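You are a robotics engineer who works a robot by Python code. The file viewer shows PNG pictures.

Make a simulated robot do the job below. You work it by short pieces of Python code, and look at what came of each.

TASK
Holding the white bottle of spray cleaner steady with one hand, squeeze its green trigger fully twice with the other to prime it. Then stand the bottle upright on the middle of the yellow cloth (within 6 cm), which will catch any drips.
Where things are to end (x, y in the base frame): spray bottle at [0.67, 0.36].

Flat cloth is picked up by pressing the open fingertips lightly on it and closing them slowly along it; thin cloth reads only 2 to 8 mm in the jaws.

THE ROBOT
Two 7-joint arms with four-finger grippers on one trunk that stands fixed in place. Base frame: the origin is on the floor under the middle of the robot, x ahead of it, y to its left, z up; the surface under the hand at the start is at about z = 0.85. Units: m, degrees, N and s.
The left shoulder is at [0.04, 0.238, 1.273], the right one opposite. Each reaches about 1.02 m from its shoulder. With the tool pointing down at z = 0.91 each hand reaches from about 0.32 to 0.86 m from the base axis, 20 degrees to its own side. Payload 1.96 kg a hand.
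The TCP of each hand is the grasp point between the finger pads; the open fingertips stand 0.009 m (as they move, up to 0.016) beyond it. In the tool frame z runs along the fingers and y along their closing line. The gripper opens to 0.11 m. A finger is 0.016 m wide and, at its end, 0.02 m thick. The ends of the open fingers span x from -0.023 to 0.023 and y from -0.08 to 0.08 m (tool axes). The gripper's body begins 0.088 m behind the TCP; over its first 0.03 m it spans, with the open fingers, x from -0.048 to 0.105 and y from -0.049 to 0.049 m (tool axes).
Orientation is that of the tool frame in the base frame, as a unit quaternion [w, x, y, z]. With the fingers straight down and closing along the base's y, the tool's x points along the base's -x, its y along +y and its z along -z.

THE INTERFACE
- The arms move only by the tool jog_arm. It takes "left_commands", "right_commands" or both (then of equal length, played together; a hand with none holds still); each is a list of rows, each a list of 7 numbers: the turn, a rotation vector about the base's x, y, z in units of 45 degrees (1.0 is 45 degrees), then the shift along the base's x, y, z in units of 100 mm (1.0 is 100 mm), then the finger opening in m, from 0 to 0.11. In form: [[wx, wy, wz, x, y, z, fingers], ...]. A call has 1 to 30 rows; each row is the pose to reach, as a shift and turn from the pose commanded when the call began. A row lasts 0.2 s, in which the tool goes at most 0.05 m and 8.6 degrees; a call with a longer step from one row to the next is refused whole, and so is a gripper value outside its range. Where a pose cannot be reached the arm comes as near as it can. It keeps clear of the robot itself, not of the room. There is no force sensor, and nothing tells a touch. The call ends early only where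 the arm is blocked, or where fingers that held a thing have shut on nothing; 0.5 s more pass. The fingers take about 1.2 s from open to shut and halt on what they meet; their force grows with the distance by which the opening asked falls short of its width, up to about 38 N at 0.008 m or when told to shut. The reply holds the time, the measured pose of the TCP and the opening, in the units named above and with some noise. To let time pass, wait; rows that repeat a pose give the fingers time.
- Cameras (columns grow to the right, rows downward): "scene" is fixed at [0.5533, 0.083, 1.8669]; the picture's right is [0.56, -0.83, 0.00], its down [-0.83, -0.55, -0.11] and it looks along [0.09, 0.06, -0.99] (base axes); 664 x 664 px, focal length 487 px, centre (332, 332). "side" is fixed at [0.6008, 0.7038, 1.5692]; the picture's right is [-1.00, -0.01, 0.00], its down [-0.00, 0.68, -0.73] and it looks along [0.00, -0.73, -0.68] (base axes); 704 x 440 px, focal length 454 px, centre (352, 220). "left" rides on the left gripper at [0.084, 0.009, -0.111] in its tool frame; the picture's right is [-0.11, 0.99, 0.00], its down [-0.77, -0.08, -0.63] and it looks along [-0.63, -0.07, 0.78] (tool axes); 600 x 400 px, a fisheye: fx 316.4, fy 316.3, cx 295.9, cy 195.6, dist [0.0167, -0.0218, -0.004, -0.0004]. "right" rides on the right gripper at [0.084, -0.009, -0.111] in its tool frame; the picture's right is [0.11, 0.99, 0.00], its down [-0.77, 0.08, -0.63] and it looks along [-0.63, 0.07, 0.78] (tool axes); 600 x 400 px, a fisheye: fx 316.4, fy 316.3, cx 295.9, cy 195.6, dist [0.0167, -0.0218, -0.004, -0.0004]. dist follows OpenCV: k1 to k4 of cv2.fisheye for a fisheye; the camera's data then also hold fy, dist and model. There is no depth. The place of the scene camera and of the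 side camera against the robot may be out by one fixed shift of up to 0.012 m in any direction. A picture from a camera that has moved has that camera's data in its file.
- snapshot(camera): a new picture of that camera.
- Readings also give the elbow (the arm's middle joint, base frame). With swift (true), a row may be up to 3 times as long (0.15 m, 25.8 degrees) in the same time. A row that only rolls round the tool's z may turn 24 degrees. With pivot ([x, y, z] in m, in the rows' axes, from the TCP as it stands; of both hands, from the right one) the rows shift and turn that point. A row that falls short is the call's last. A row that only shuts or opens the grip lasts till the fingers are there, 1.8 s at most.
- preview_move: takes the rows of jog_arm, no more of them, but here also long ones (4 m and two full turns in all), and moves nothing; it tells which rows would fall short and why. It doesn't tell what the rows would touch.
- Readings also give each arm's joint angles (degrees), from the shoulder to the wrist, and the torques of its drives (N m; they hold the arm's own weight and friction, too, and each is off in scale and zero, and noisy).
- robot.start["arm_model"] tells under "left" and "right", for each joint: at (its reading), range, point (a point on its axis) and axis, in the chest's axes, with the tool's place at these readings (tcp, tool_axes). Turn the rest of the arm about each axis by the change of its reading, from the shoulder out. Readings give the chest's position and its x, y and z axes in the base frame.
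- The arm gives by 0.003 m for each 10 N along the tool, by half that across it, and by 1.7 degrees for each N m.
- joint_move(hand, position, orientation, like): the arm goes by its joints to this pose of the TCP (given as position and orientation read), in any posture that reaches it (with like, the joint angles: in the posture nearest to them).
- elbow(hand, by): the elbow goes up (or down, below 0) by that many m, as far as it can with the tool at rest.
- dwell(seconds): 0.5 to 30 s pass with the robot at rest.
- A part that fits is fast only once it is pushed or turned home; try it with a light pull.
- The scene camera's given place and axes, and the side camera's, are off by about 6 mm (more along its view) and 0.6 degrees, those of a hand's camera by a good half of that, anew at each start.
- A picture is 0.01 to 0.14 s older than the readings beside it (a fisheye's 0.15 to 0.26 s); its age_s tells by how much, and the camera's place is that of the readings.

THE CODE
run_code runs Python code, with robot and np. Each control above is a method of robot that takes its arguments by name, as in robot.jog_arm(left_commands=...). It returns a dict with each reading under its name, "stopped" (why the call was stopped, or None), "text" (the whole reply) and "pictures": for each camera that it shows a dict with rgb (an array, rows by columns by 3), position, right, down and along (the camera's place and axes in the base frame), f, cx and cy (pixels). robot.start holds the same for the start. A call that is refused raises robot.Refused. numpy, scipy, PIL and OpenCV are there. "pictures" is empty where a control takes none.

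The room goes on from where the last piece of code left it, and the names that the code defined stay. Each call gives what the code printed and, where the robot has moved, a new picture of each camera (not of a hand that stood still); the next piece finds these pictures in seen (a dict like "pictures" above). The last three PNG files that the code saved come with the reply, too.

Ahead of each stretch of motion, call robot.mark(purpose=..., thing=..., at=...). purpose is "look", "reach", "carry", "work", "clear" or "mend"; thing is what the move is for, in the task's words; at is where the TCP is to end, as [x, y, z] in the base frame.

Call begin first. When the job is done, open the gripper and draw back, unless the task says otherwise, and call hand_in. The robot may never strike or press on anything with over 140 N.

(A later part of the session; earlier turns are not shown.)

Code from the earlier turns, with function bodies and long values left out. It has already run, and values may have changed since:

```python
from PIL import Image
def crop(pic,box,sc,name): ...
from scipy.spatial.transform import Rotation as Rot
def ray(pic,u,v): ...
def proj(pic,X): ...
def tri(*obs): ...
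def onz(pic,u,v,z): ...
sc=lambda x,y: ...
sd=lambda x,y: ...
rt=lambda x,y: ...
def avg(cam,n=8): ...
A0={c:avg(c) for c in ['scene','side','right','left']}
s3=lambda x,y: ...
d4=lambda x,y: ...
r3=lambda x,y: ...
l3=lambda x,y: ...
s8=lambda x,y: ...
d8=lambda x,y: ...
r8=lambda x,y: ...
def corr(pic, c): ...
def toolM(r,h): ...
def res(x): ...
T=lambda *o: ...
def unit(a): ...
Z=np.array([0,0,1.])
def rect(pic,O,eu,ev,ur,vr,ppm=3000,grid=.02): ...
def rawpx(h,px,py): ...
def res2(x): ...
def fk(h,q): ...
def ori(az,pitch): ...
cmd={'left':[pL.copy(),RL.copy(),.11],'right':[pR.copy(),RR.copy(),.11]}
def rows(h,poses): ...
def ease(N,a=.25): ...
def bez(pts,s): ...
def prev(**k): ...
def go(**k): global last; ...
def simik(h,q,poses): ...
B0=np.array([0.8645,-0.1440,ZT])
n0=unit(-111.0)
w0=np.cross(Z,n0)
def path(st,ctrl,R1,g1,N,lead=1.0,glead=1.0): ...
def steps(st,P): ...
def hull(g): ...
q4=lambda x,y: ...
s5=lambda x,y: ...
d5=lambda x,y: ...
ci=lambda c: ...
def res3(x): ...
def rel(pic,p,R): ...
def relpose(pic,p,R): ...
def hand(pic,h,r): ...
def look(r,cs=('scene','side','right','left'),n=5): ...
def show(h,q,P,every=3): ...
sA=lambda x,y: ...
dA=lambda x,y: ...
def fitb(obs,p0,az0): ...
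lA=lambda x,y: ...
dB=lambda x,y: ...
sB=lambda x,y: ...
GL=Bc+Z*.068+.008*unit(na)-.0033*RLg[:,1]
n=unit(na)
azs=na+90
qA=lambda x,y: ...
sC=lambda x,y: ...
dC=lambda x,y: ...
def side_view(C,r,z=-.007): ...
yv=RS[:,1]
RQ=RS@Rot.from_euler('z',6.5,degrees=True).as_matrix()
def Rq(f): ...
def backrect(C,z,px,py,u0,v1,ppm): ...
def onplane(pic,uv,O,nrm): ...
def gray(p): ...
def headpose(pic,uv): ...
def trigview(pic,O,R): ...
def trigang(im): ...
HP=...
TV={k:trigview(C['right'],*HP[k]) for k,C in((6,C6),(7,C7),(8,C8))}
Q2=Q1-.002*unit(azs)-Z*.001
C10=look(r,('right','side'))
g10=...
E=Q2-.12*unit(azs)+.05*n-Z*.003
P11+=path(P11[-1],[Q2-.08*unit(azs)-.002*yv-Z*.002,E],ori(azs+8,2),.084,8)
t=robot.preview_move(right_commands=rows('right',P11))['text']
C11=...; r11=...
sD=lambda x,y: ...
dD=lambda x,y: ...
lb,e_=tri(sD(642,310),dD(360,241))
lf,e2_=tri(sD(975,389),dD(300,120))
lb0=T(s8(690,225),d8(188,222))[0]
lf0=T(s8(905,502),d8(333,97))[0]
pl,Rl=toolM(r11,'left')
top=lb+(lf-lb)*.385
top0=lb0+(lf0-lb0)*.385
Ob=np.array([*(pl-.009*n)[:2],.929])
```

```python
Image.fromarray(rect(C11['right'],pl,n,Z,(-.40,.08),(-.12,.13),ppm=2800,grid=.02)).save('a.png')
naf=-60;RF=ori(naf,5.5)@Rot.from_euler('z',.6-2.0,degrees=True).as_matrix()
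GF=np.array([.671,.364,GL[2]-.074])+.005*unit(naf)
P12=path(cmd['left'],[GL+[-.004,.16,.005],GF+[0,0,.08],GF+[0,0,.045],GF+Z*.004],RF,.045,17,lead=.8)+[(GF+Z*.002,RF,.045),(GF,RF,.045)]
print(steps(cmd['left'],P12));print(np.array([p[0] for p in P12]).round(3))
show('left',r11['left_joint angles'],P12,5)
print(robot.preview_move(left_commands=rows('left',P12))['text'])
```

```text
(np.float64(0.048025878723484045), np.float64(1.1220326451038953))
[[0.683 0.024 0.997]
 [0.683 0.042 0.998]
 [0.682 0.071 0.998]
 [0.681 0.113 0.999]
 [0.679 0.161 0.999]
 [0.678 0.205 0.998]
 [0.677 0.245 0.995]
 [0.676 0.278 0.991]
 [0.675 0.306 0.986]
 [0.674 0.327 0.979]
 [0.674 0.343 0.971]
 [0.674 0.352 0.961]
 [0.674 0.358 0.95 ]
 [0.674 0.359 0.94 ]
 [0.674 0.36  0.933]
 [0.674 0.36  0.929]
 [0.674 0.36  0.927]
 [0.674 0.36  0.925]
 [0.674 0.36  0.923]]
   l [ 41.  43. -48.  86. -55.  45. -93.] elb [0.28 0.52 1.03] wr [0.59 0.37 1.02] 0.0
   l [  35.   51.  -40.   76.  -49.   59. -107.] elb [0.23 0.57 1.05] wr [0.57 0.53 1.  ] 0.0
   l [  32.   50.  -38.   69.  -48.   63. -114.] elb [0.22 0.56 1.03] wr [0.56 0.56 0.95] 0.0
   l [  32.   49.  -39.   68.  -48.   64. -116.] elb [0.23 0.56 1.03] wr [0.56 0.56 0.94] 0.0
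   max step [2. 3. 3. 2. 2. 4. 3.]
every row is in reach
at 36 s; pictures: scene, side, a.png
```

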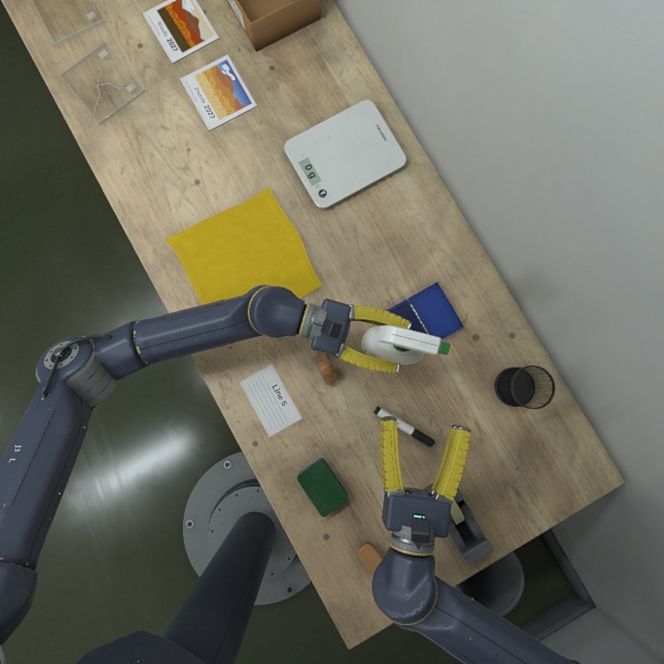

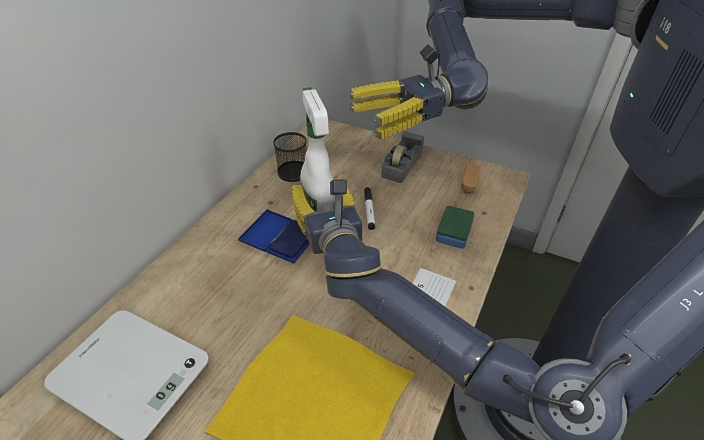

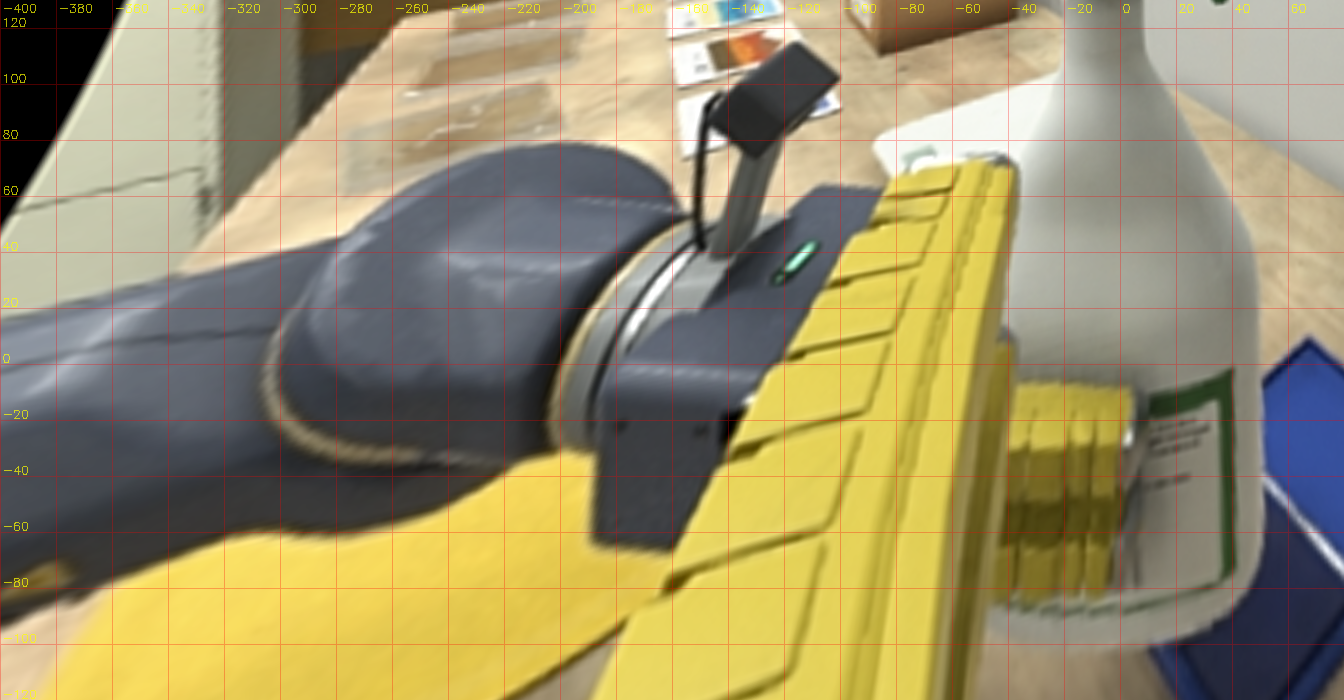

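```python
P12=path(cmd['left'],[GL+[-.004,.12,.005],GF+[0,0,.08],GF+[0,0,.045],GF+Z*.003],RF,.045,18,lead=.8)+[(GF+Z*.0012,RF,.045),(GF-Z*.0005,RF,.045)]
print(steps(cmd['left'],P12))
robot.mark(purpose='carry',thing='white bottle of spray cleaner',at=[float(v) for v in GF])
r=go(left=P12);r12=r;C12=look(r)
crop(C12['side'],(200,200,440,440),5,'c.png')
crop(C12['scene'],(130,150,350,360),5,'b.png')
crop(C12['right'],(0,0,220,280),4,'a.png')
```

```text
(np.float64(0.04314413863924292), np.float64(1.1220326451038953))
left err mm [-1.4  0.5 -0.2] deg [0.11 0.18 0.05]
time: 40.0
left_position: [0.6721, 0.3602, 0.9223]
left_orientation: [0.343, 0.647, -0.362, 0.577]
left_grip_width: 0.055
left_joint angles: [32.0, 49.0, -38.1, 67.7, -48.5, 63.7, -115.3]
left_joint torques: [24.18, 18.5, 9.95, 8.46, 2.3, 0.8, -0.37]
left_elbow: [0.2226, 0.5598, 1.0293]
right_position: [0.5848, -0.0784, 1.1186]
right_orientation: [-0.159, 0.7, 0.164, 0.677]
right_grip_width: 0.0846
right_joint angles: [78.4, 43.2, -104.4, 134.7, -0.8, -80.4, -57.6]
right_joint torques: [26.32, 1.86, 10.19, 5.66, -1.23, -0.52, -0.06]
right_elbow: [0.3751, -0.52, 1.1958]
left joints allow a turn about the tool's z of: [60.0, -340.0]
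chest position: [0.0005, -0.0001, 1.2738]
chest axes: [[1.0, 0.0, -0.0002], [0.0, 1.0, -0.0001], [0.0002, 0.0001, 1.0]]
at 40 s; pictures: scene, left, side, c.png, b.png, a.png
```

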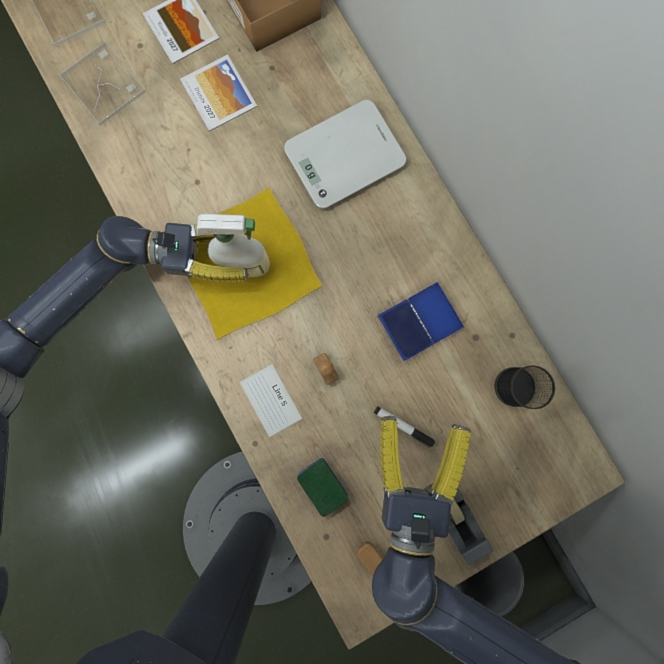

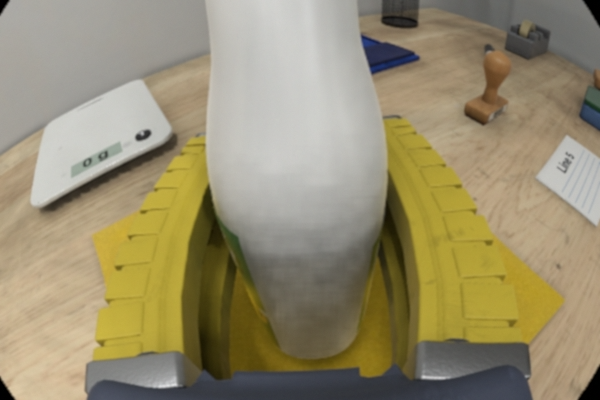

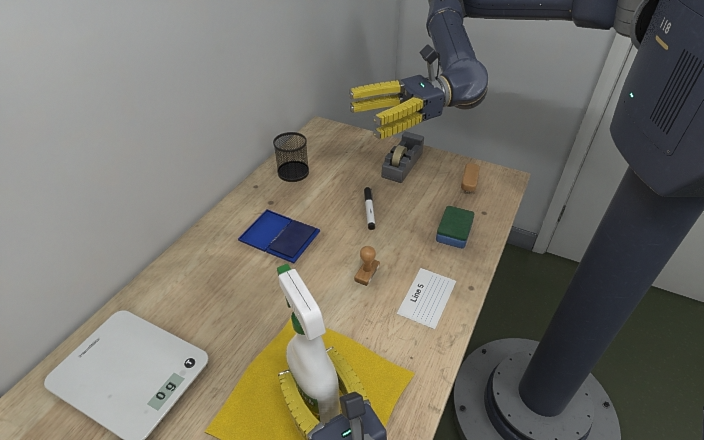

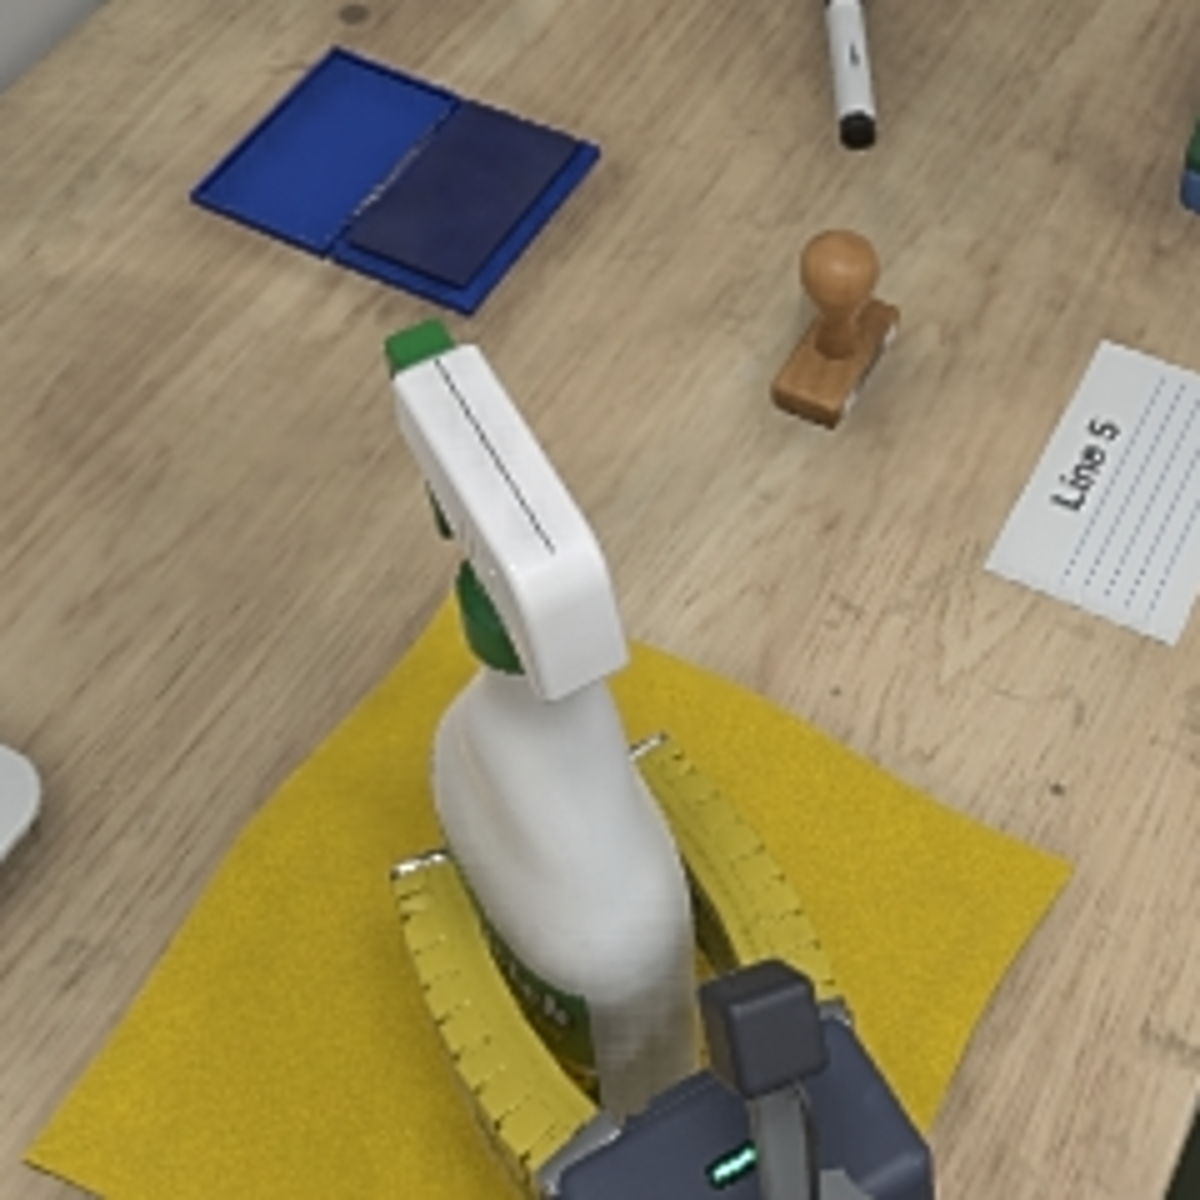

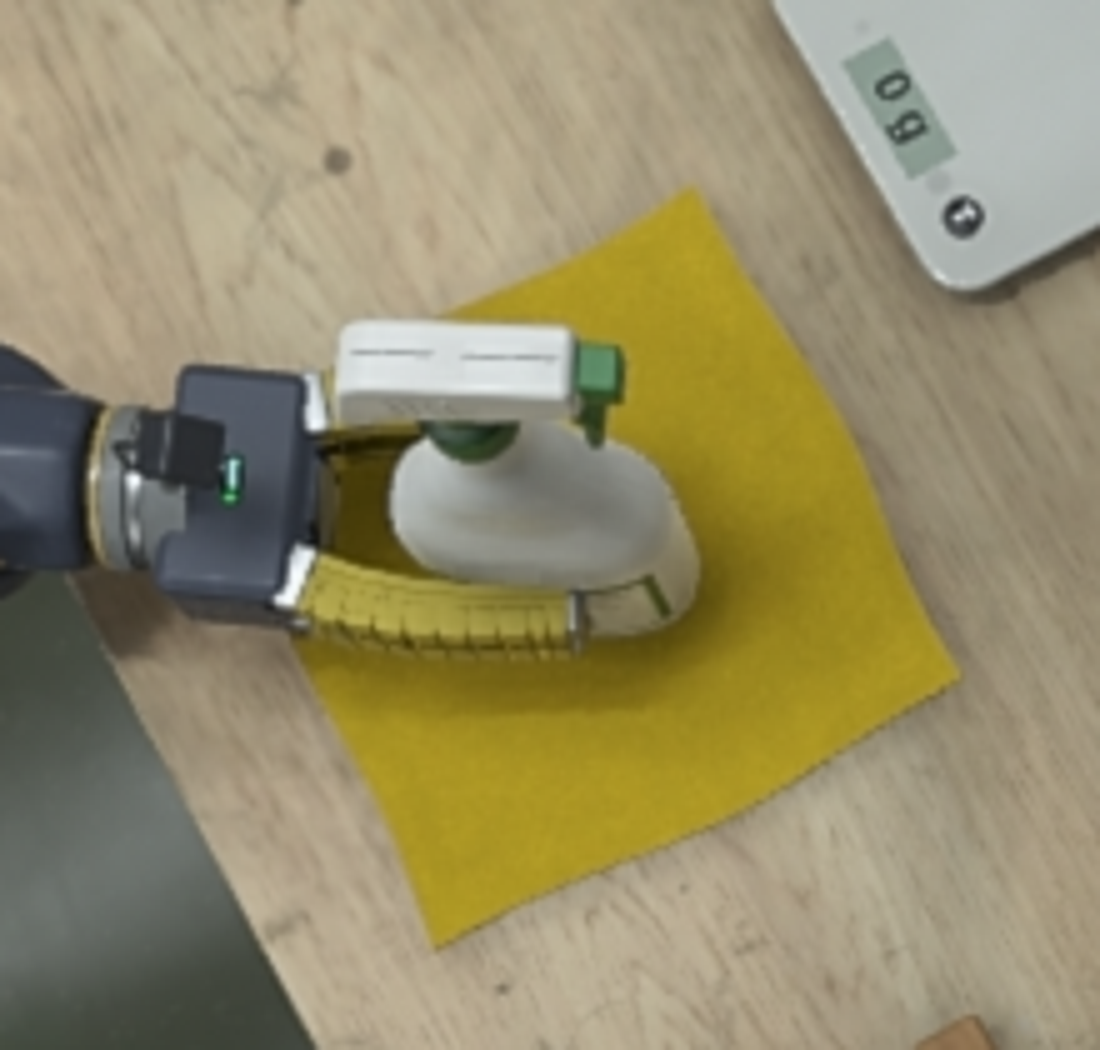

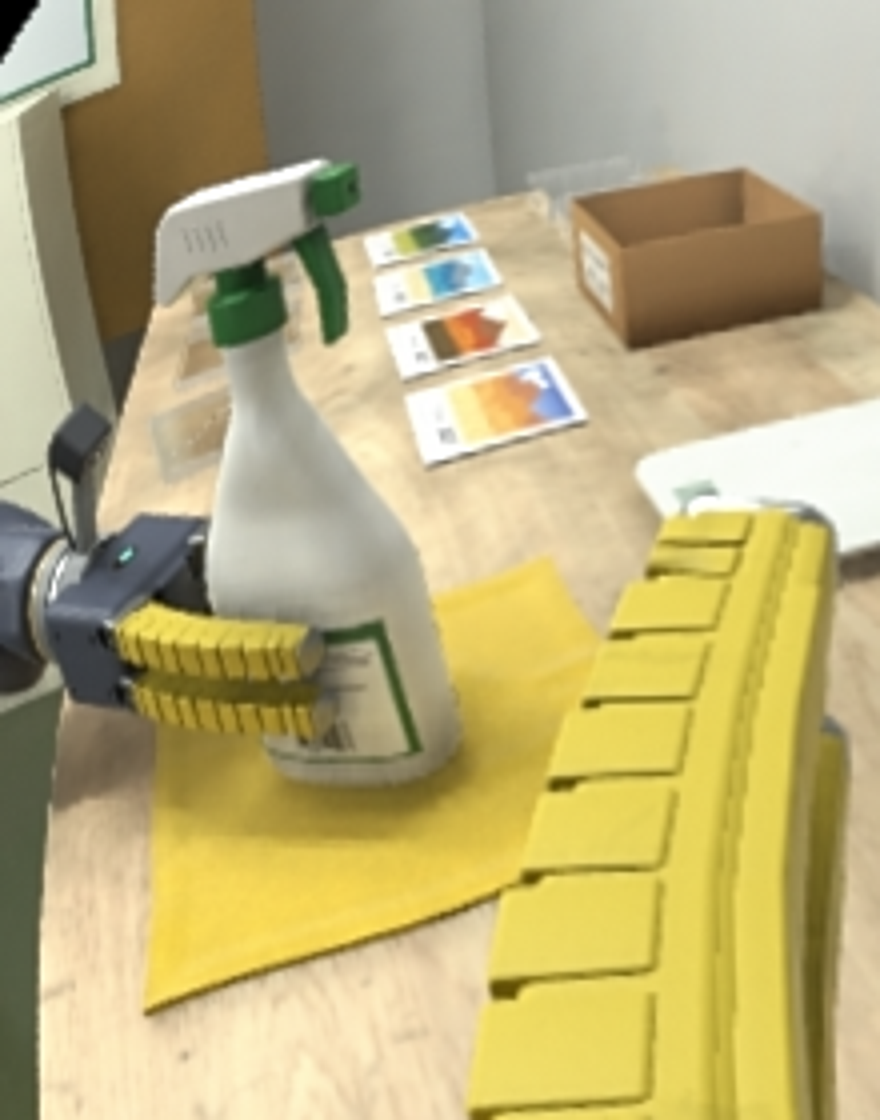

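```python
sE=lambda x,y:(C12['scene'],130+x/5-.5,150+y/5-.5);dE=lambda x,y:(C12['side'],200+x/5-.5,200+y/5-.5)
print(tri(sE(350,351),dE(555,552)),tri(sE(558,358),dE(436,357)),lb0,lf0)
GF2=cmd['left'][0]-Z*.0025
robot.mark(purpose='carry',thing='white bottle of spray cleaner',at=[float(v) for v in GF2])
r=go(left=[(GF2+Z*.001,RF,.045),(GF2,RF,.045)])
```

```text
(array([0.659 , 0.386 , 1.1205]), [0.0005, 0.0005]) (array([0.6928, 0.33  , 1.1247]), [0.0006, 0.0006]) [ 0.8725 -0.1189  1.1158] [ 0.8478 -0.1806  1.1189]
left err mm [0.3 1.2 1.7] deg [0.03 0.04 0.05]
time: 40.6
left_position: [0.6738, 0.3609, 0.9217]
left_orientation: [0.343, 0.646, -0.362, 0.578]
left_grip_width: 0.055
left_joint angles: [32.1, 48.9, -38.1, 67.5, -48.5, 63.8, -115.4]
left_joint torques: [22.38, 18.37, 8.27, 7.11, 1.56, 0.45, -0.43]
left_elbow: [0.2263, 0.5608, 1.0267]
right_position: [0.5847, -0.0785, 1.1186]
right_orientation: [-0.159, 0.7, 0.164, 0.677]
right_grip_width: 0.0846
right_joint angles: [78.4, 43.2, -104.4, 134.7, -0.8, -80.4, -57.6]
right_joint torques: [26.13, 2.38, 10.28, 4.99, -1.09, -0.52, -0.07]
right_elbow: [0.3751, -0.52, 1.1958]
left joints allow a turn about the tool's z of: [60.0, -340.0]
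chest position: [0.0004, -0.0002, 1.2738]
chest axes: [[1.0, 0.0, -0.0001], [0.0, 1.0, 0.0], [0.0001, 0.0, 1.0]]
at 41 s; pictures: scene, side
```

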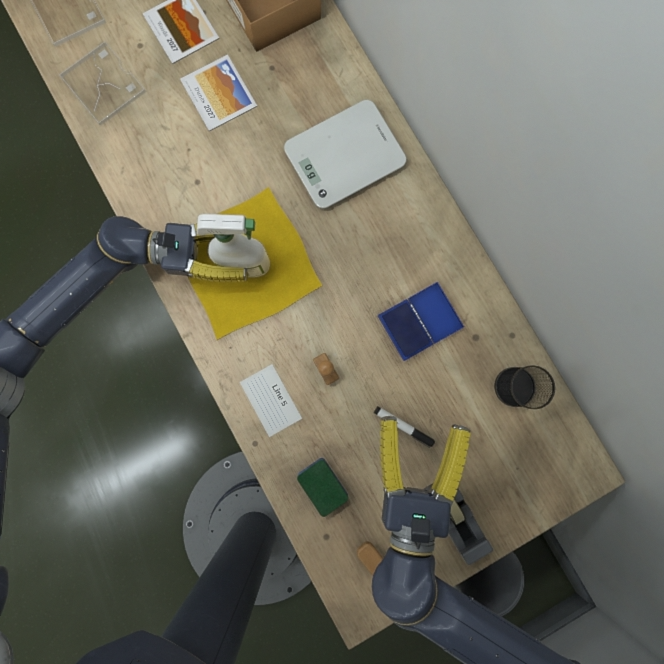

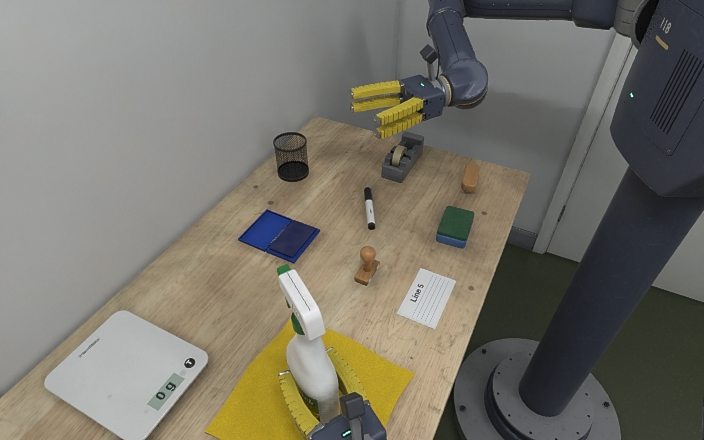

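```python
P13=[(GF2,RF,.064),(GF2,RF,.105)]
EL=GF2-.16*unit(naf)+Z*.07
P13+=path(P13[-1],[GF2-.10*RF[:,2],EL],RF,.105,9)
t=robot.preview_move(left_commands=rows('left',P13))['text'];print(t)
if 'every row is in reach' in t:
    robot.mark(purpose='clear',thing='white bottle of spray cleaner',at=[float(v) for v in EL])
    r=go(left=P13);C13=look(r)
    crop(C13['side'],(200,200,440,440),5,'c.png')
    crop(C13['scene'],(130,150,350,360),5,'b.png')
    Image.fromarray(np.hstack([C13['scene']['rgb'],np.clip(abs(C13['scene']['rgb']-A0['scene']['rgb'])*3,0,255)]).astype(np.uint8)).save('a.png')
```

```text
every row is in reach
left err mm [-1.5 -0.6 -0.2] deg [0.04 0.22 0.13]
time: 44.3
left_position: [0.592, 0.4976, 0.9898]
left_orientation: [0.343, 0.647, -0.361, 0.577]
left_grip_width: 0.1049
left_joint angles: [24.7, 64.7, -32.5, 70.0, -41.9, 76.5, -121.2]
left_joint torques: [15.92, 25.21, 7.46, 4.07, 1.17, 0.59, -0.45]
left_elbow: [0.1519, 0.6293, 1.0985]
right_position: [0.5847, -0.0786, 1.1187]
right_orientation: [-0.159, 0.7, 0.164, 0.677]
right_grip_width: 0.0846
right_joint angles: [78.4, 43.2, -104.3, 134.7, -0.8, -80.3, -57.7]
right_joint torques: [25.76, 1.35, 10.52, 5.13, -1.05, -0.59, -0.02]
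right_elbow: [0.3751, -0.52, 1.1958]
left joints allow a turn about the tool's z of: [60.0, -320.0]
chest position: [0.0004, -0.0002, 1.2738]
chest axes: [[1.0, 0.0, 0.0], [0.0, 1.0, 0.0], [0.0, 0.0, 1.0]]
at 44 s; pictures: scene, left, side, c.png, b.png, a.png
```

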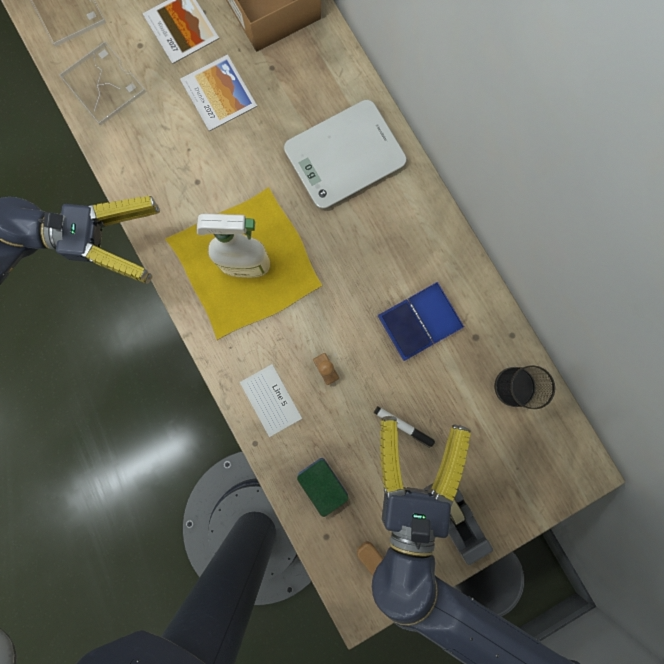

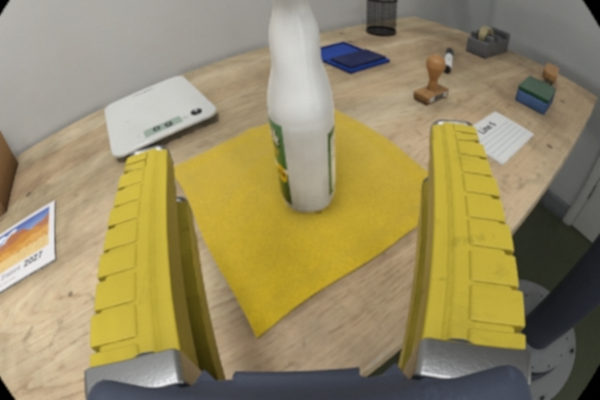

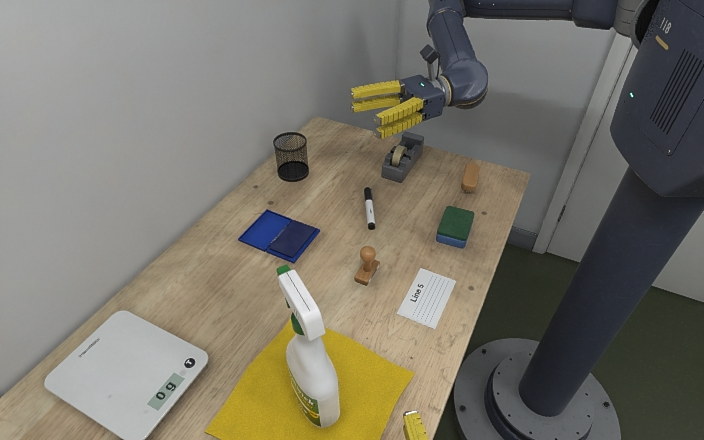

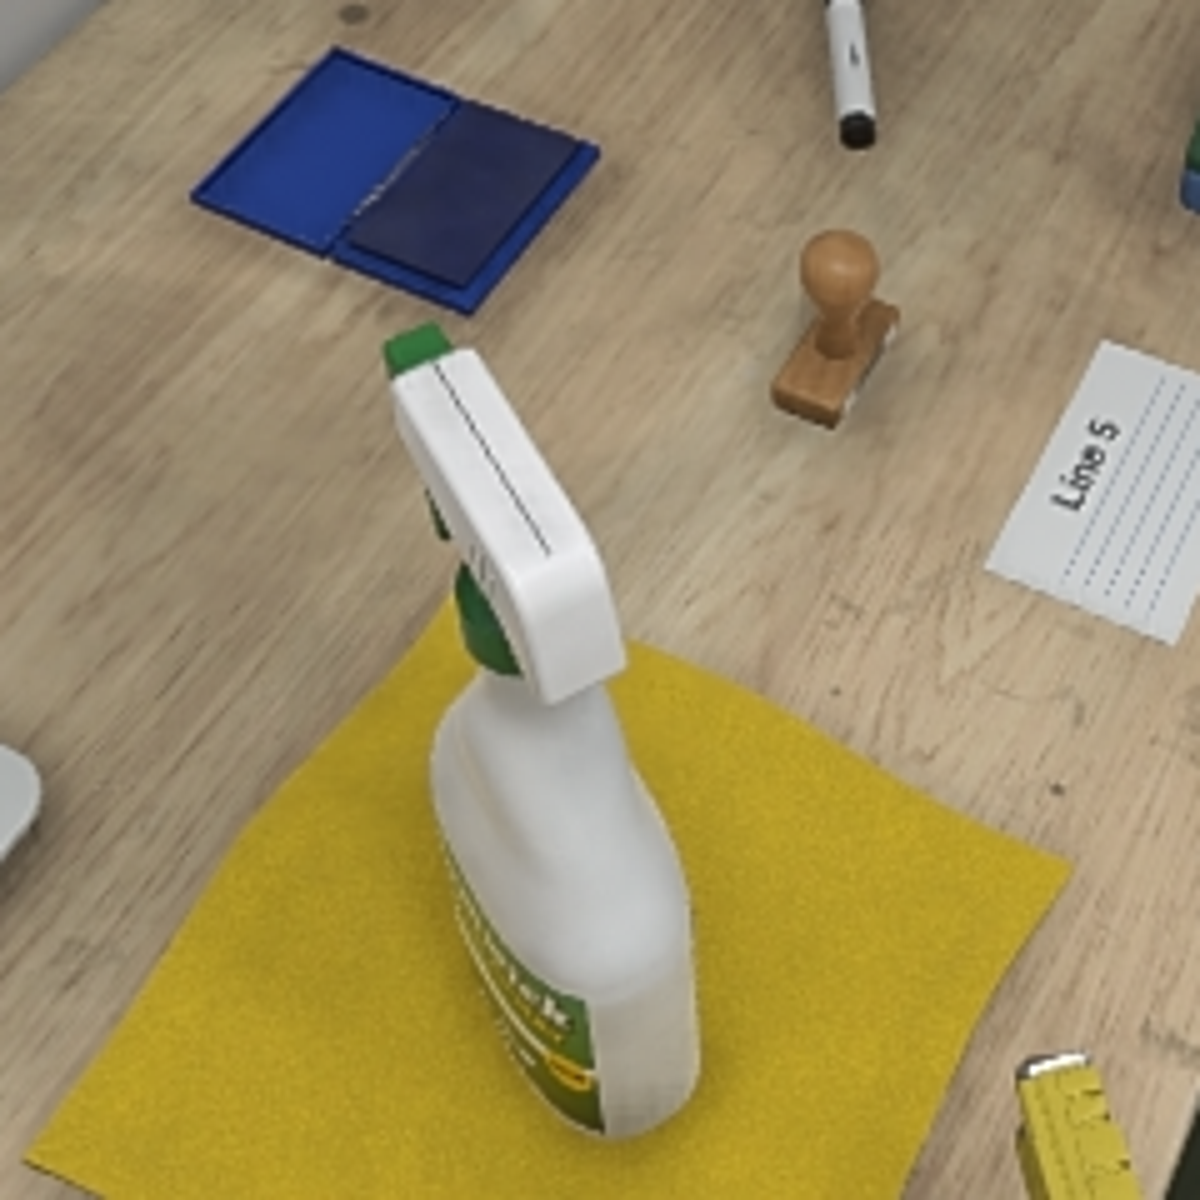

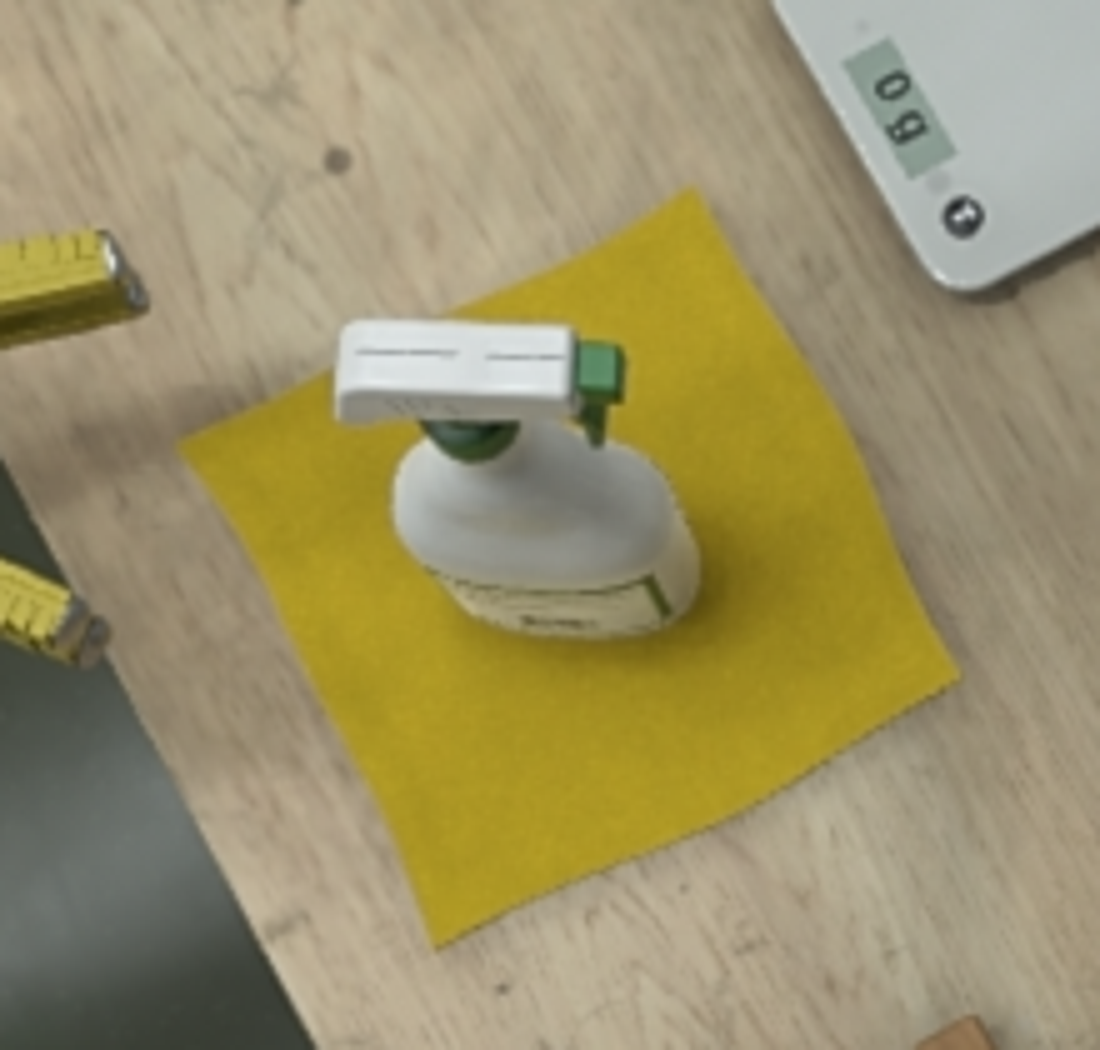

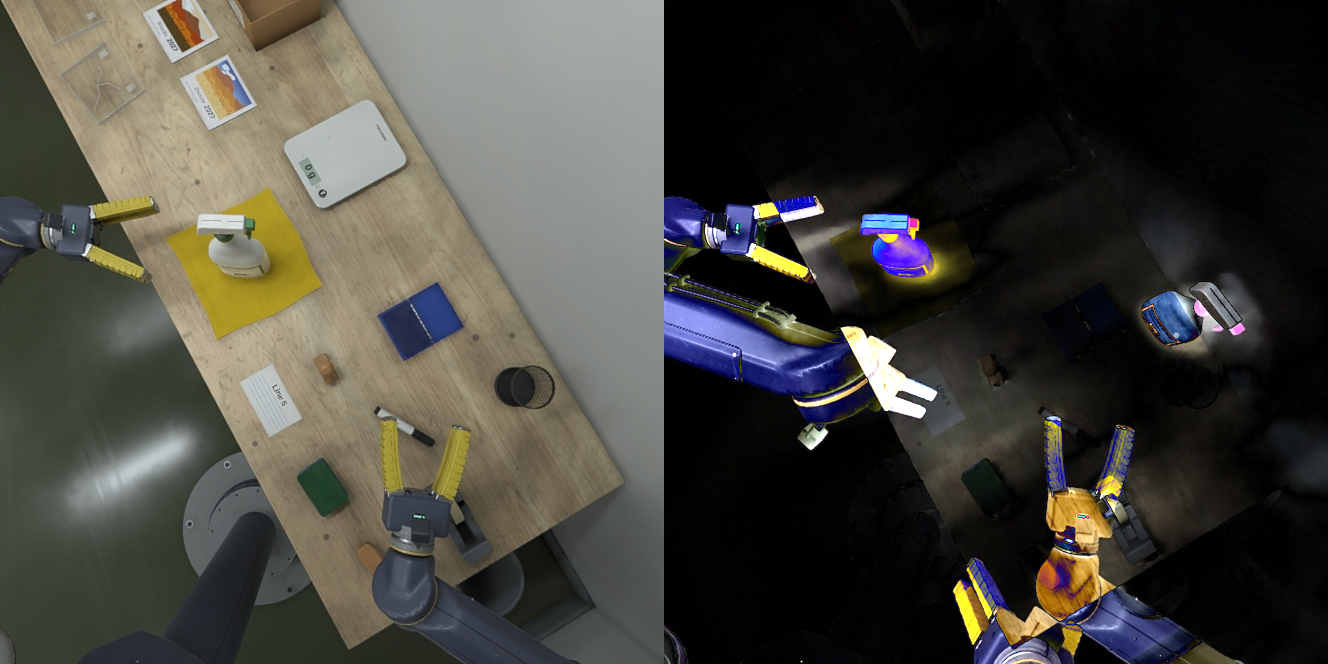

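Request:
hand_in()

```text
Handed in.
```

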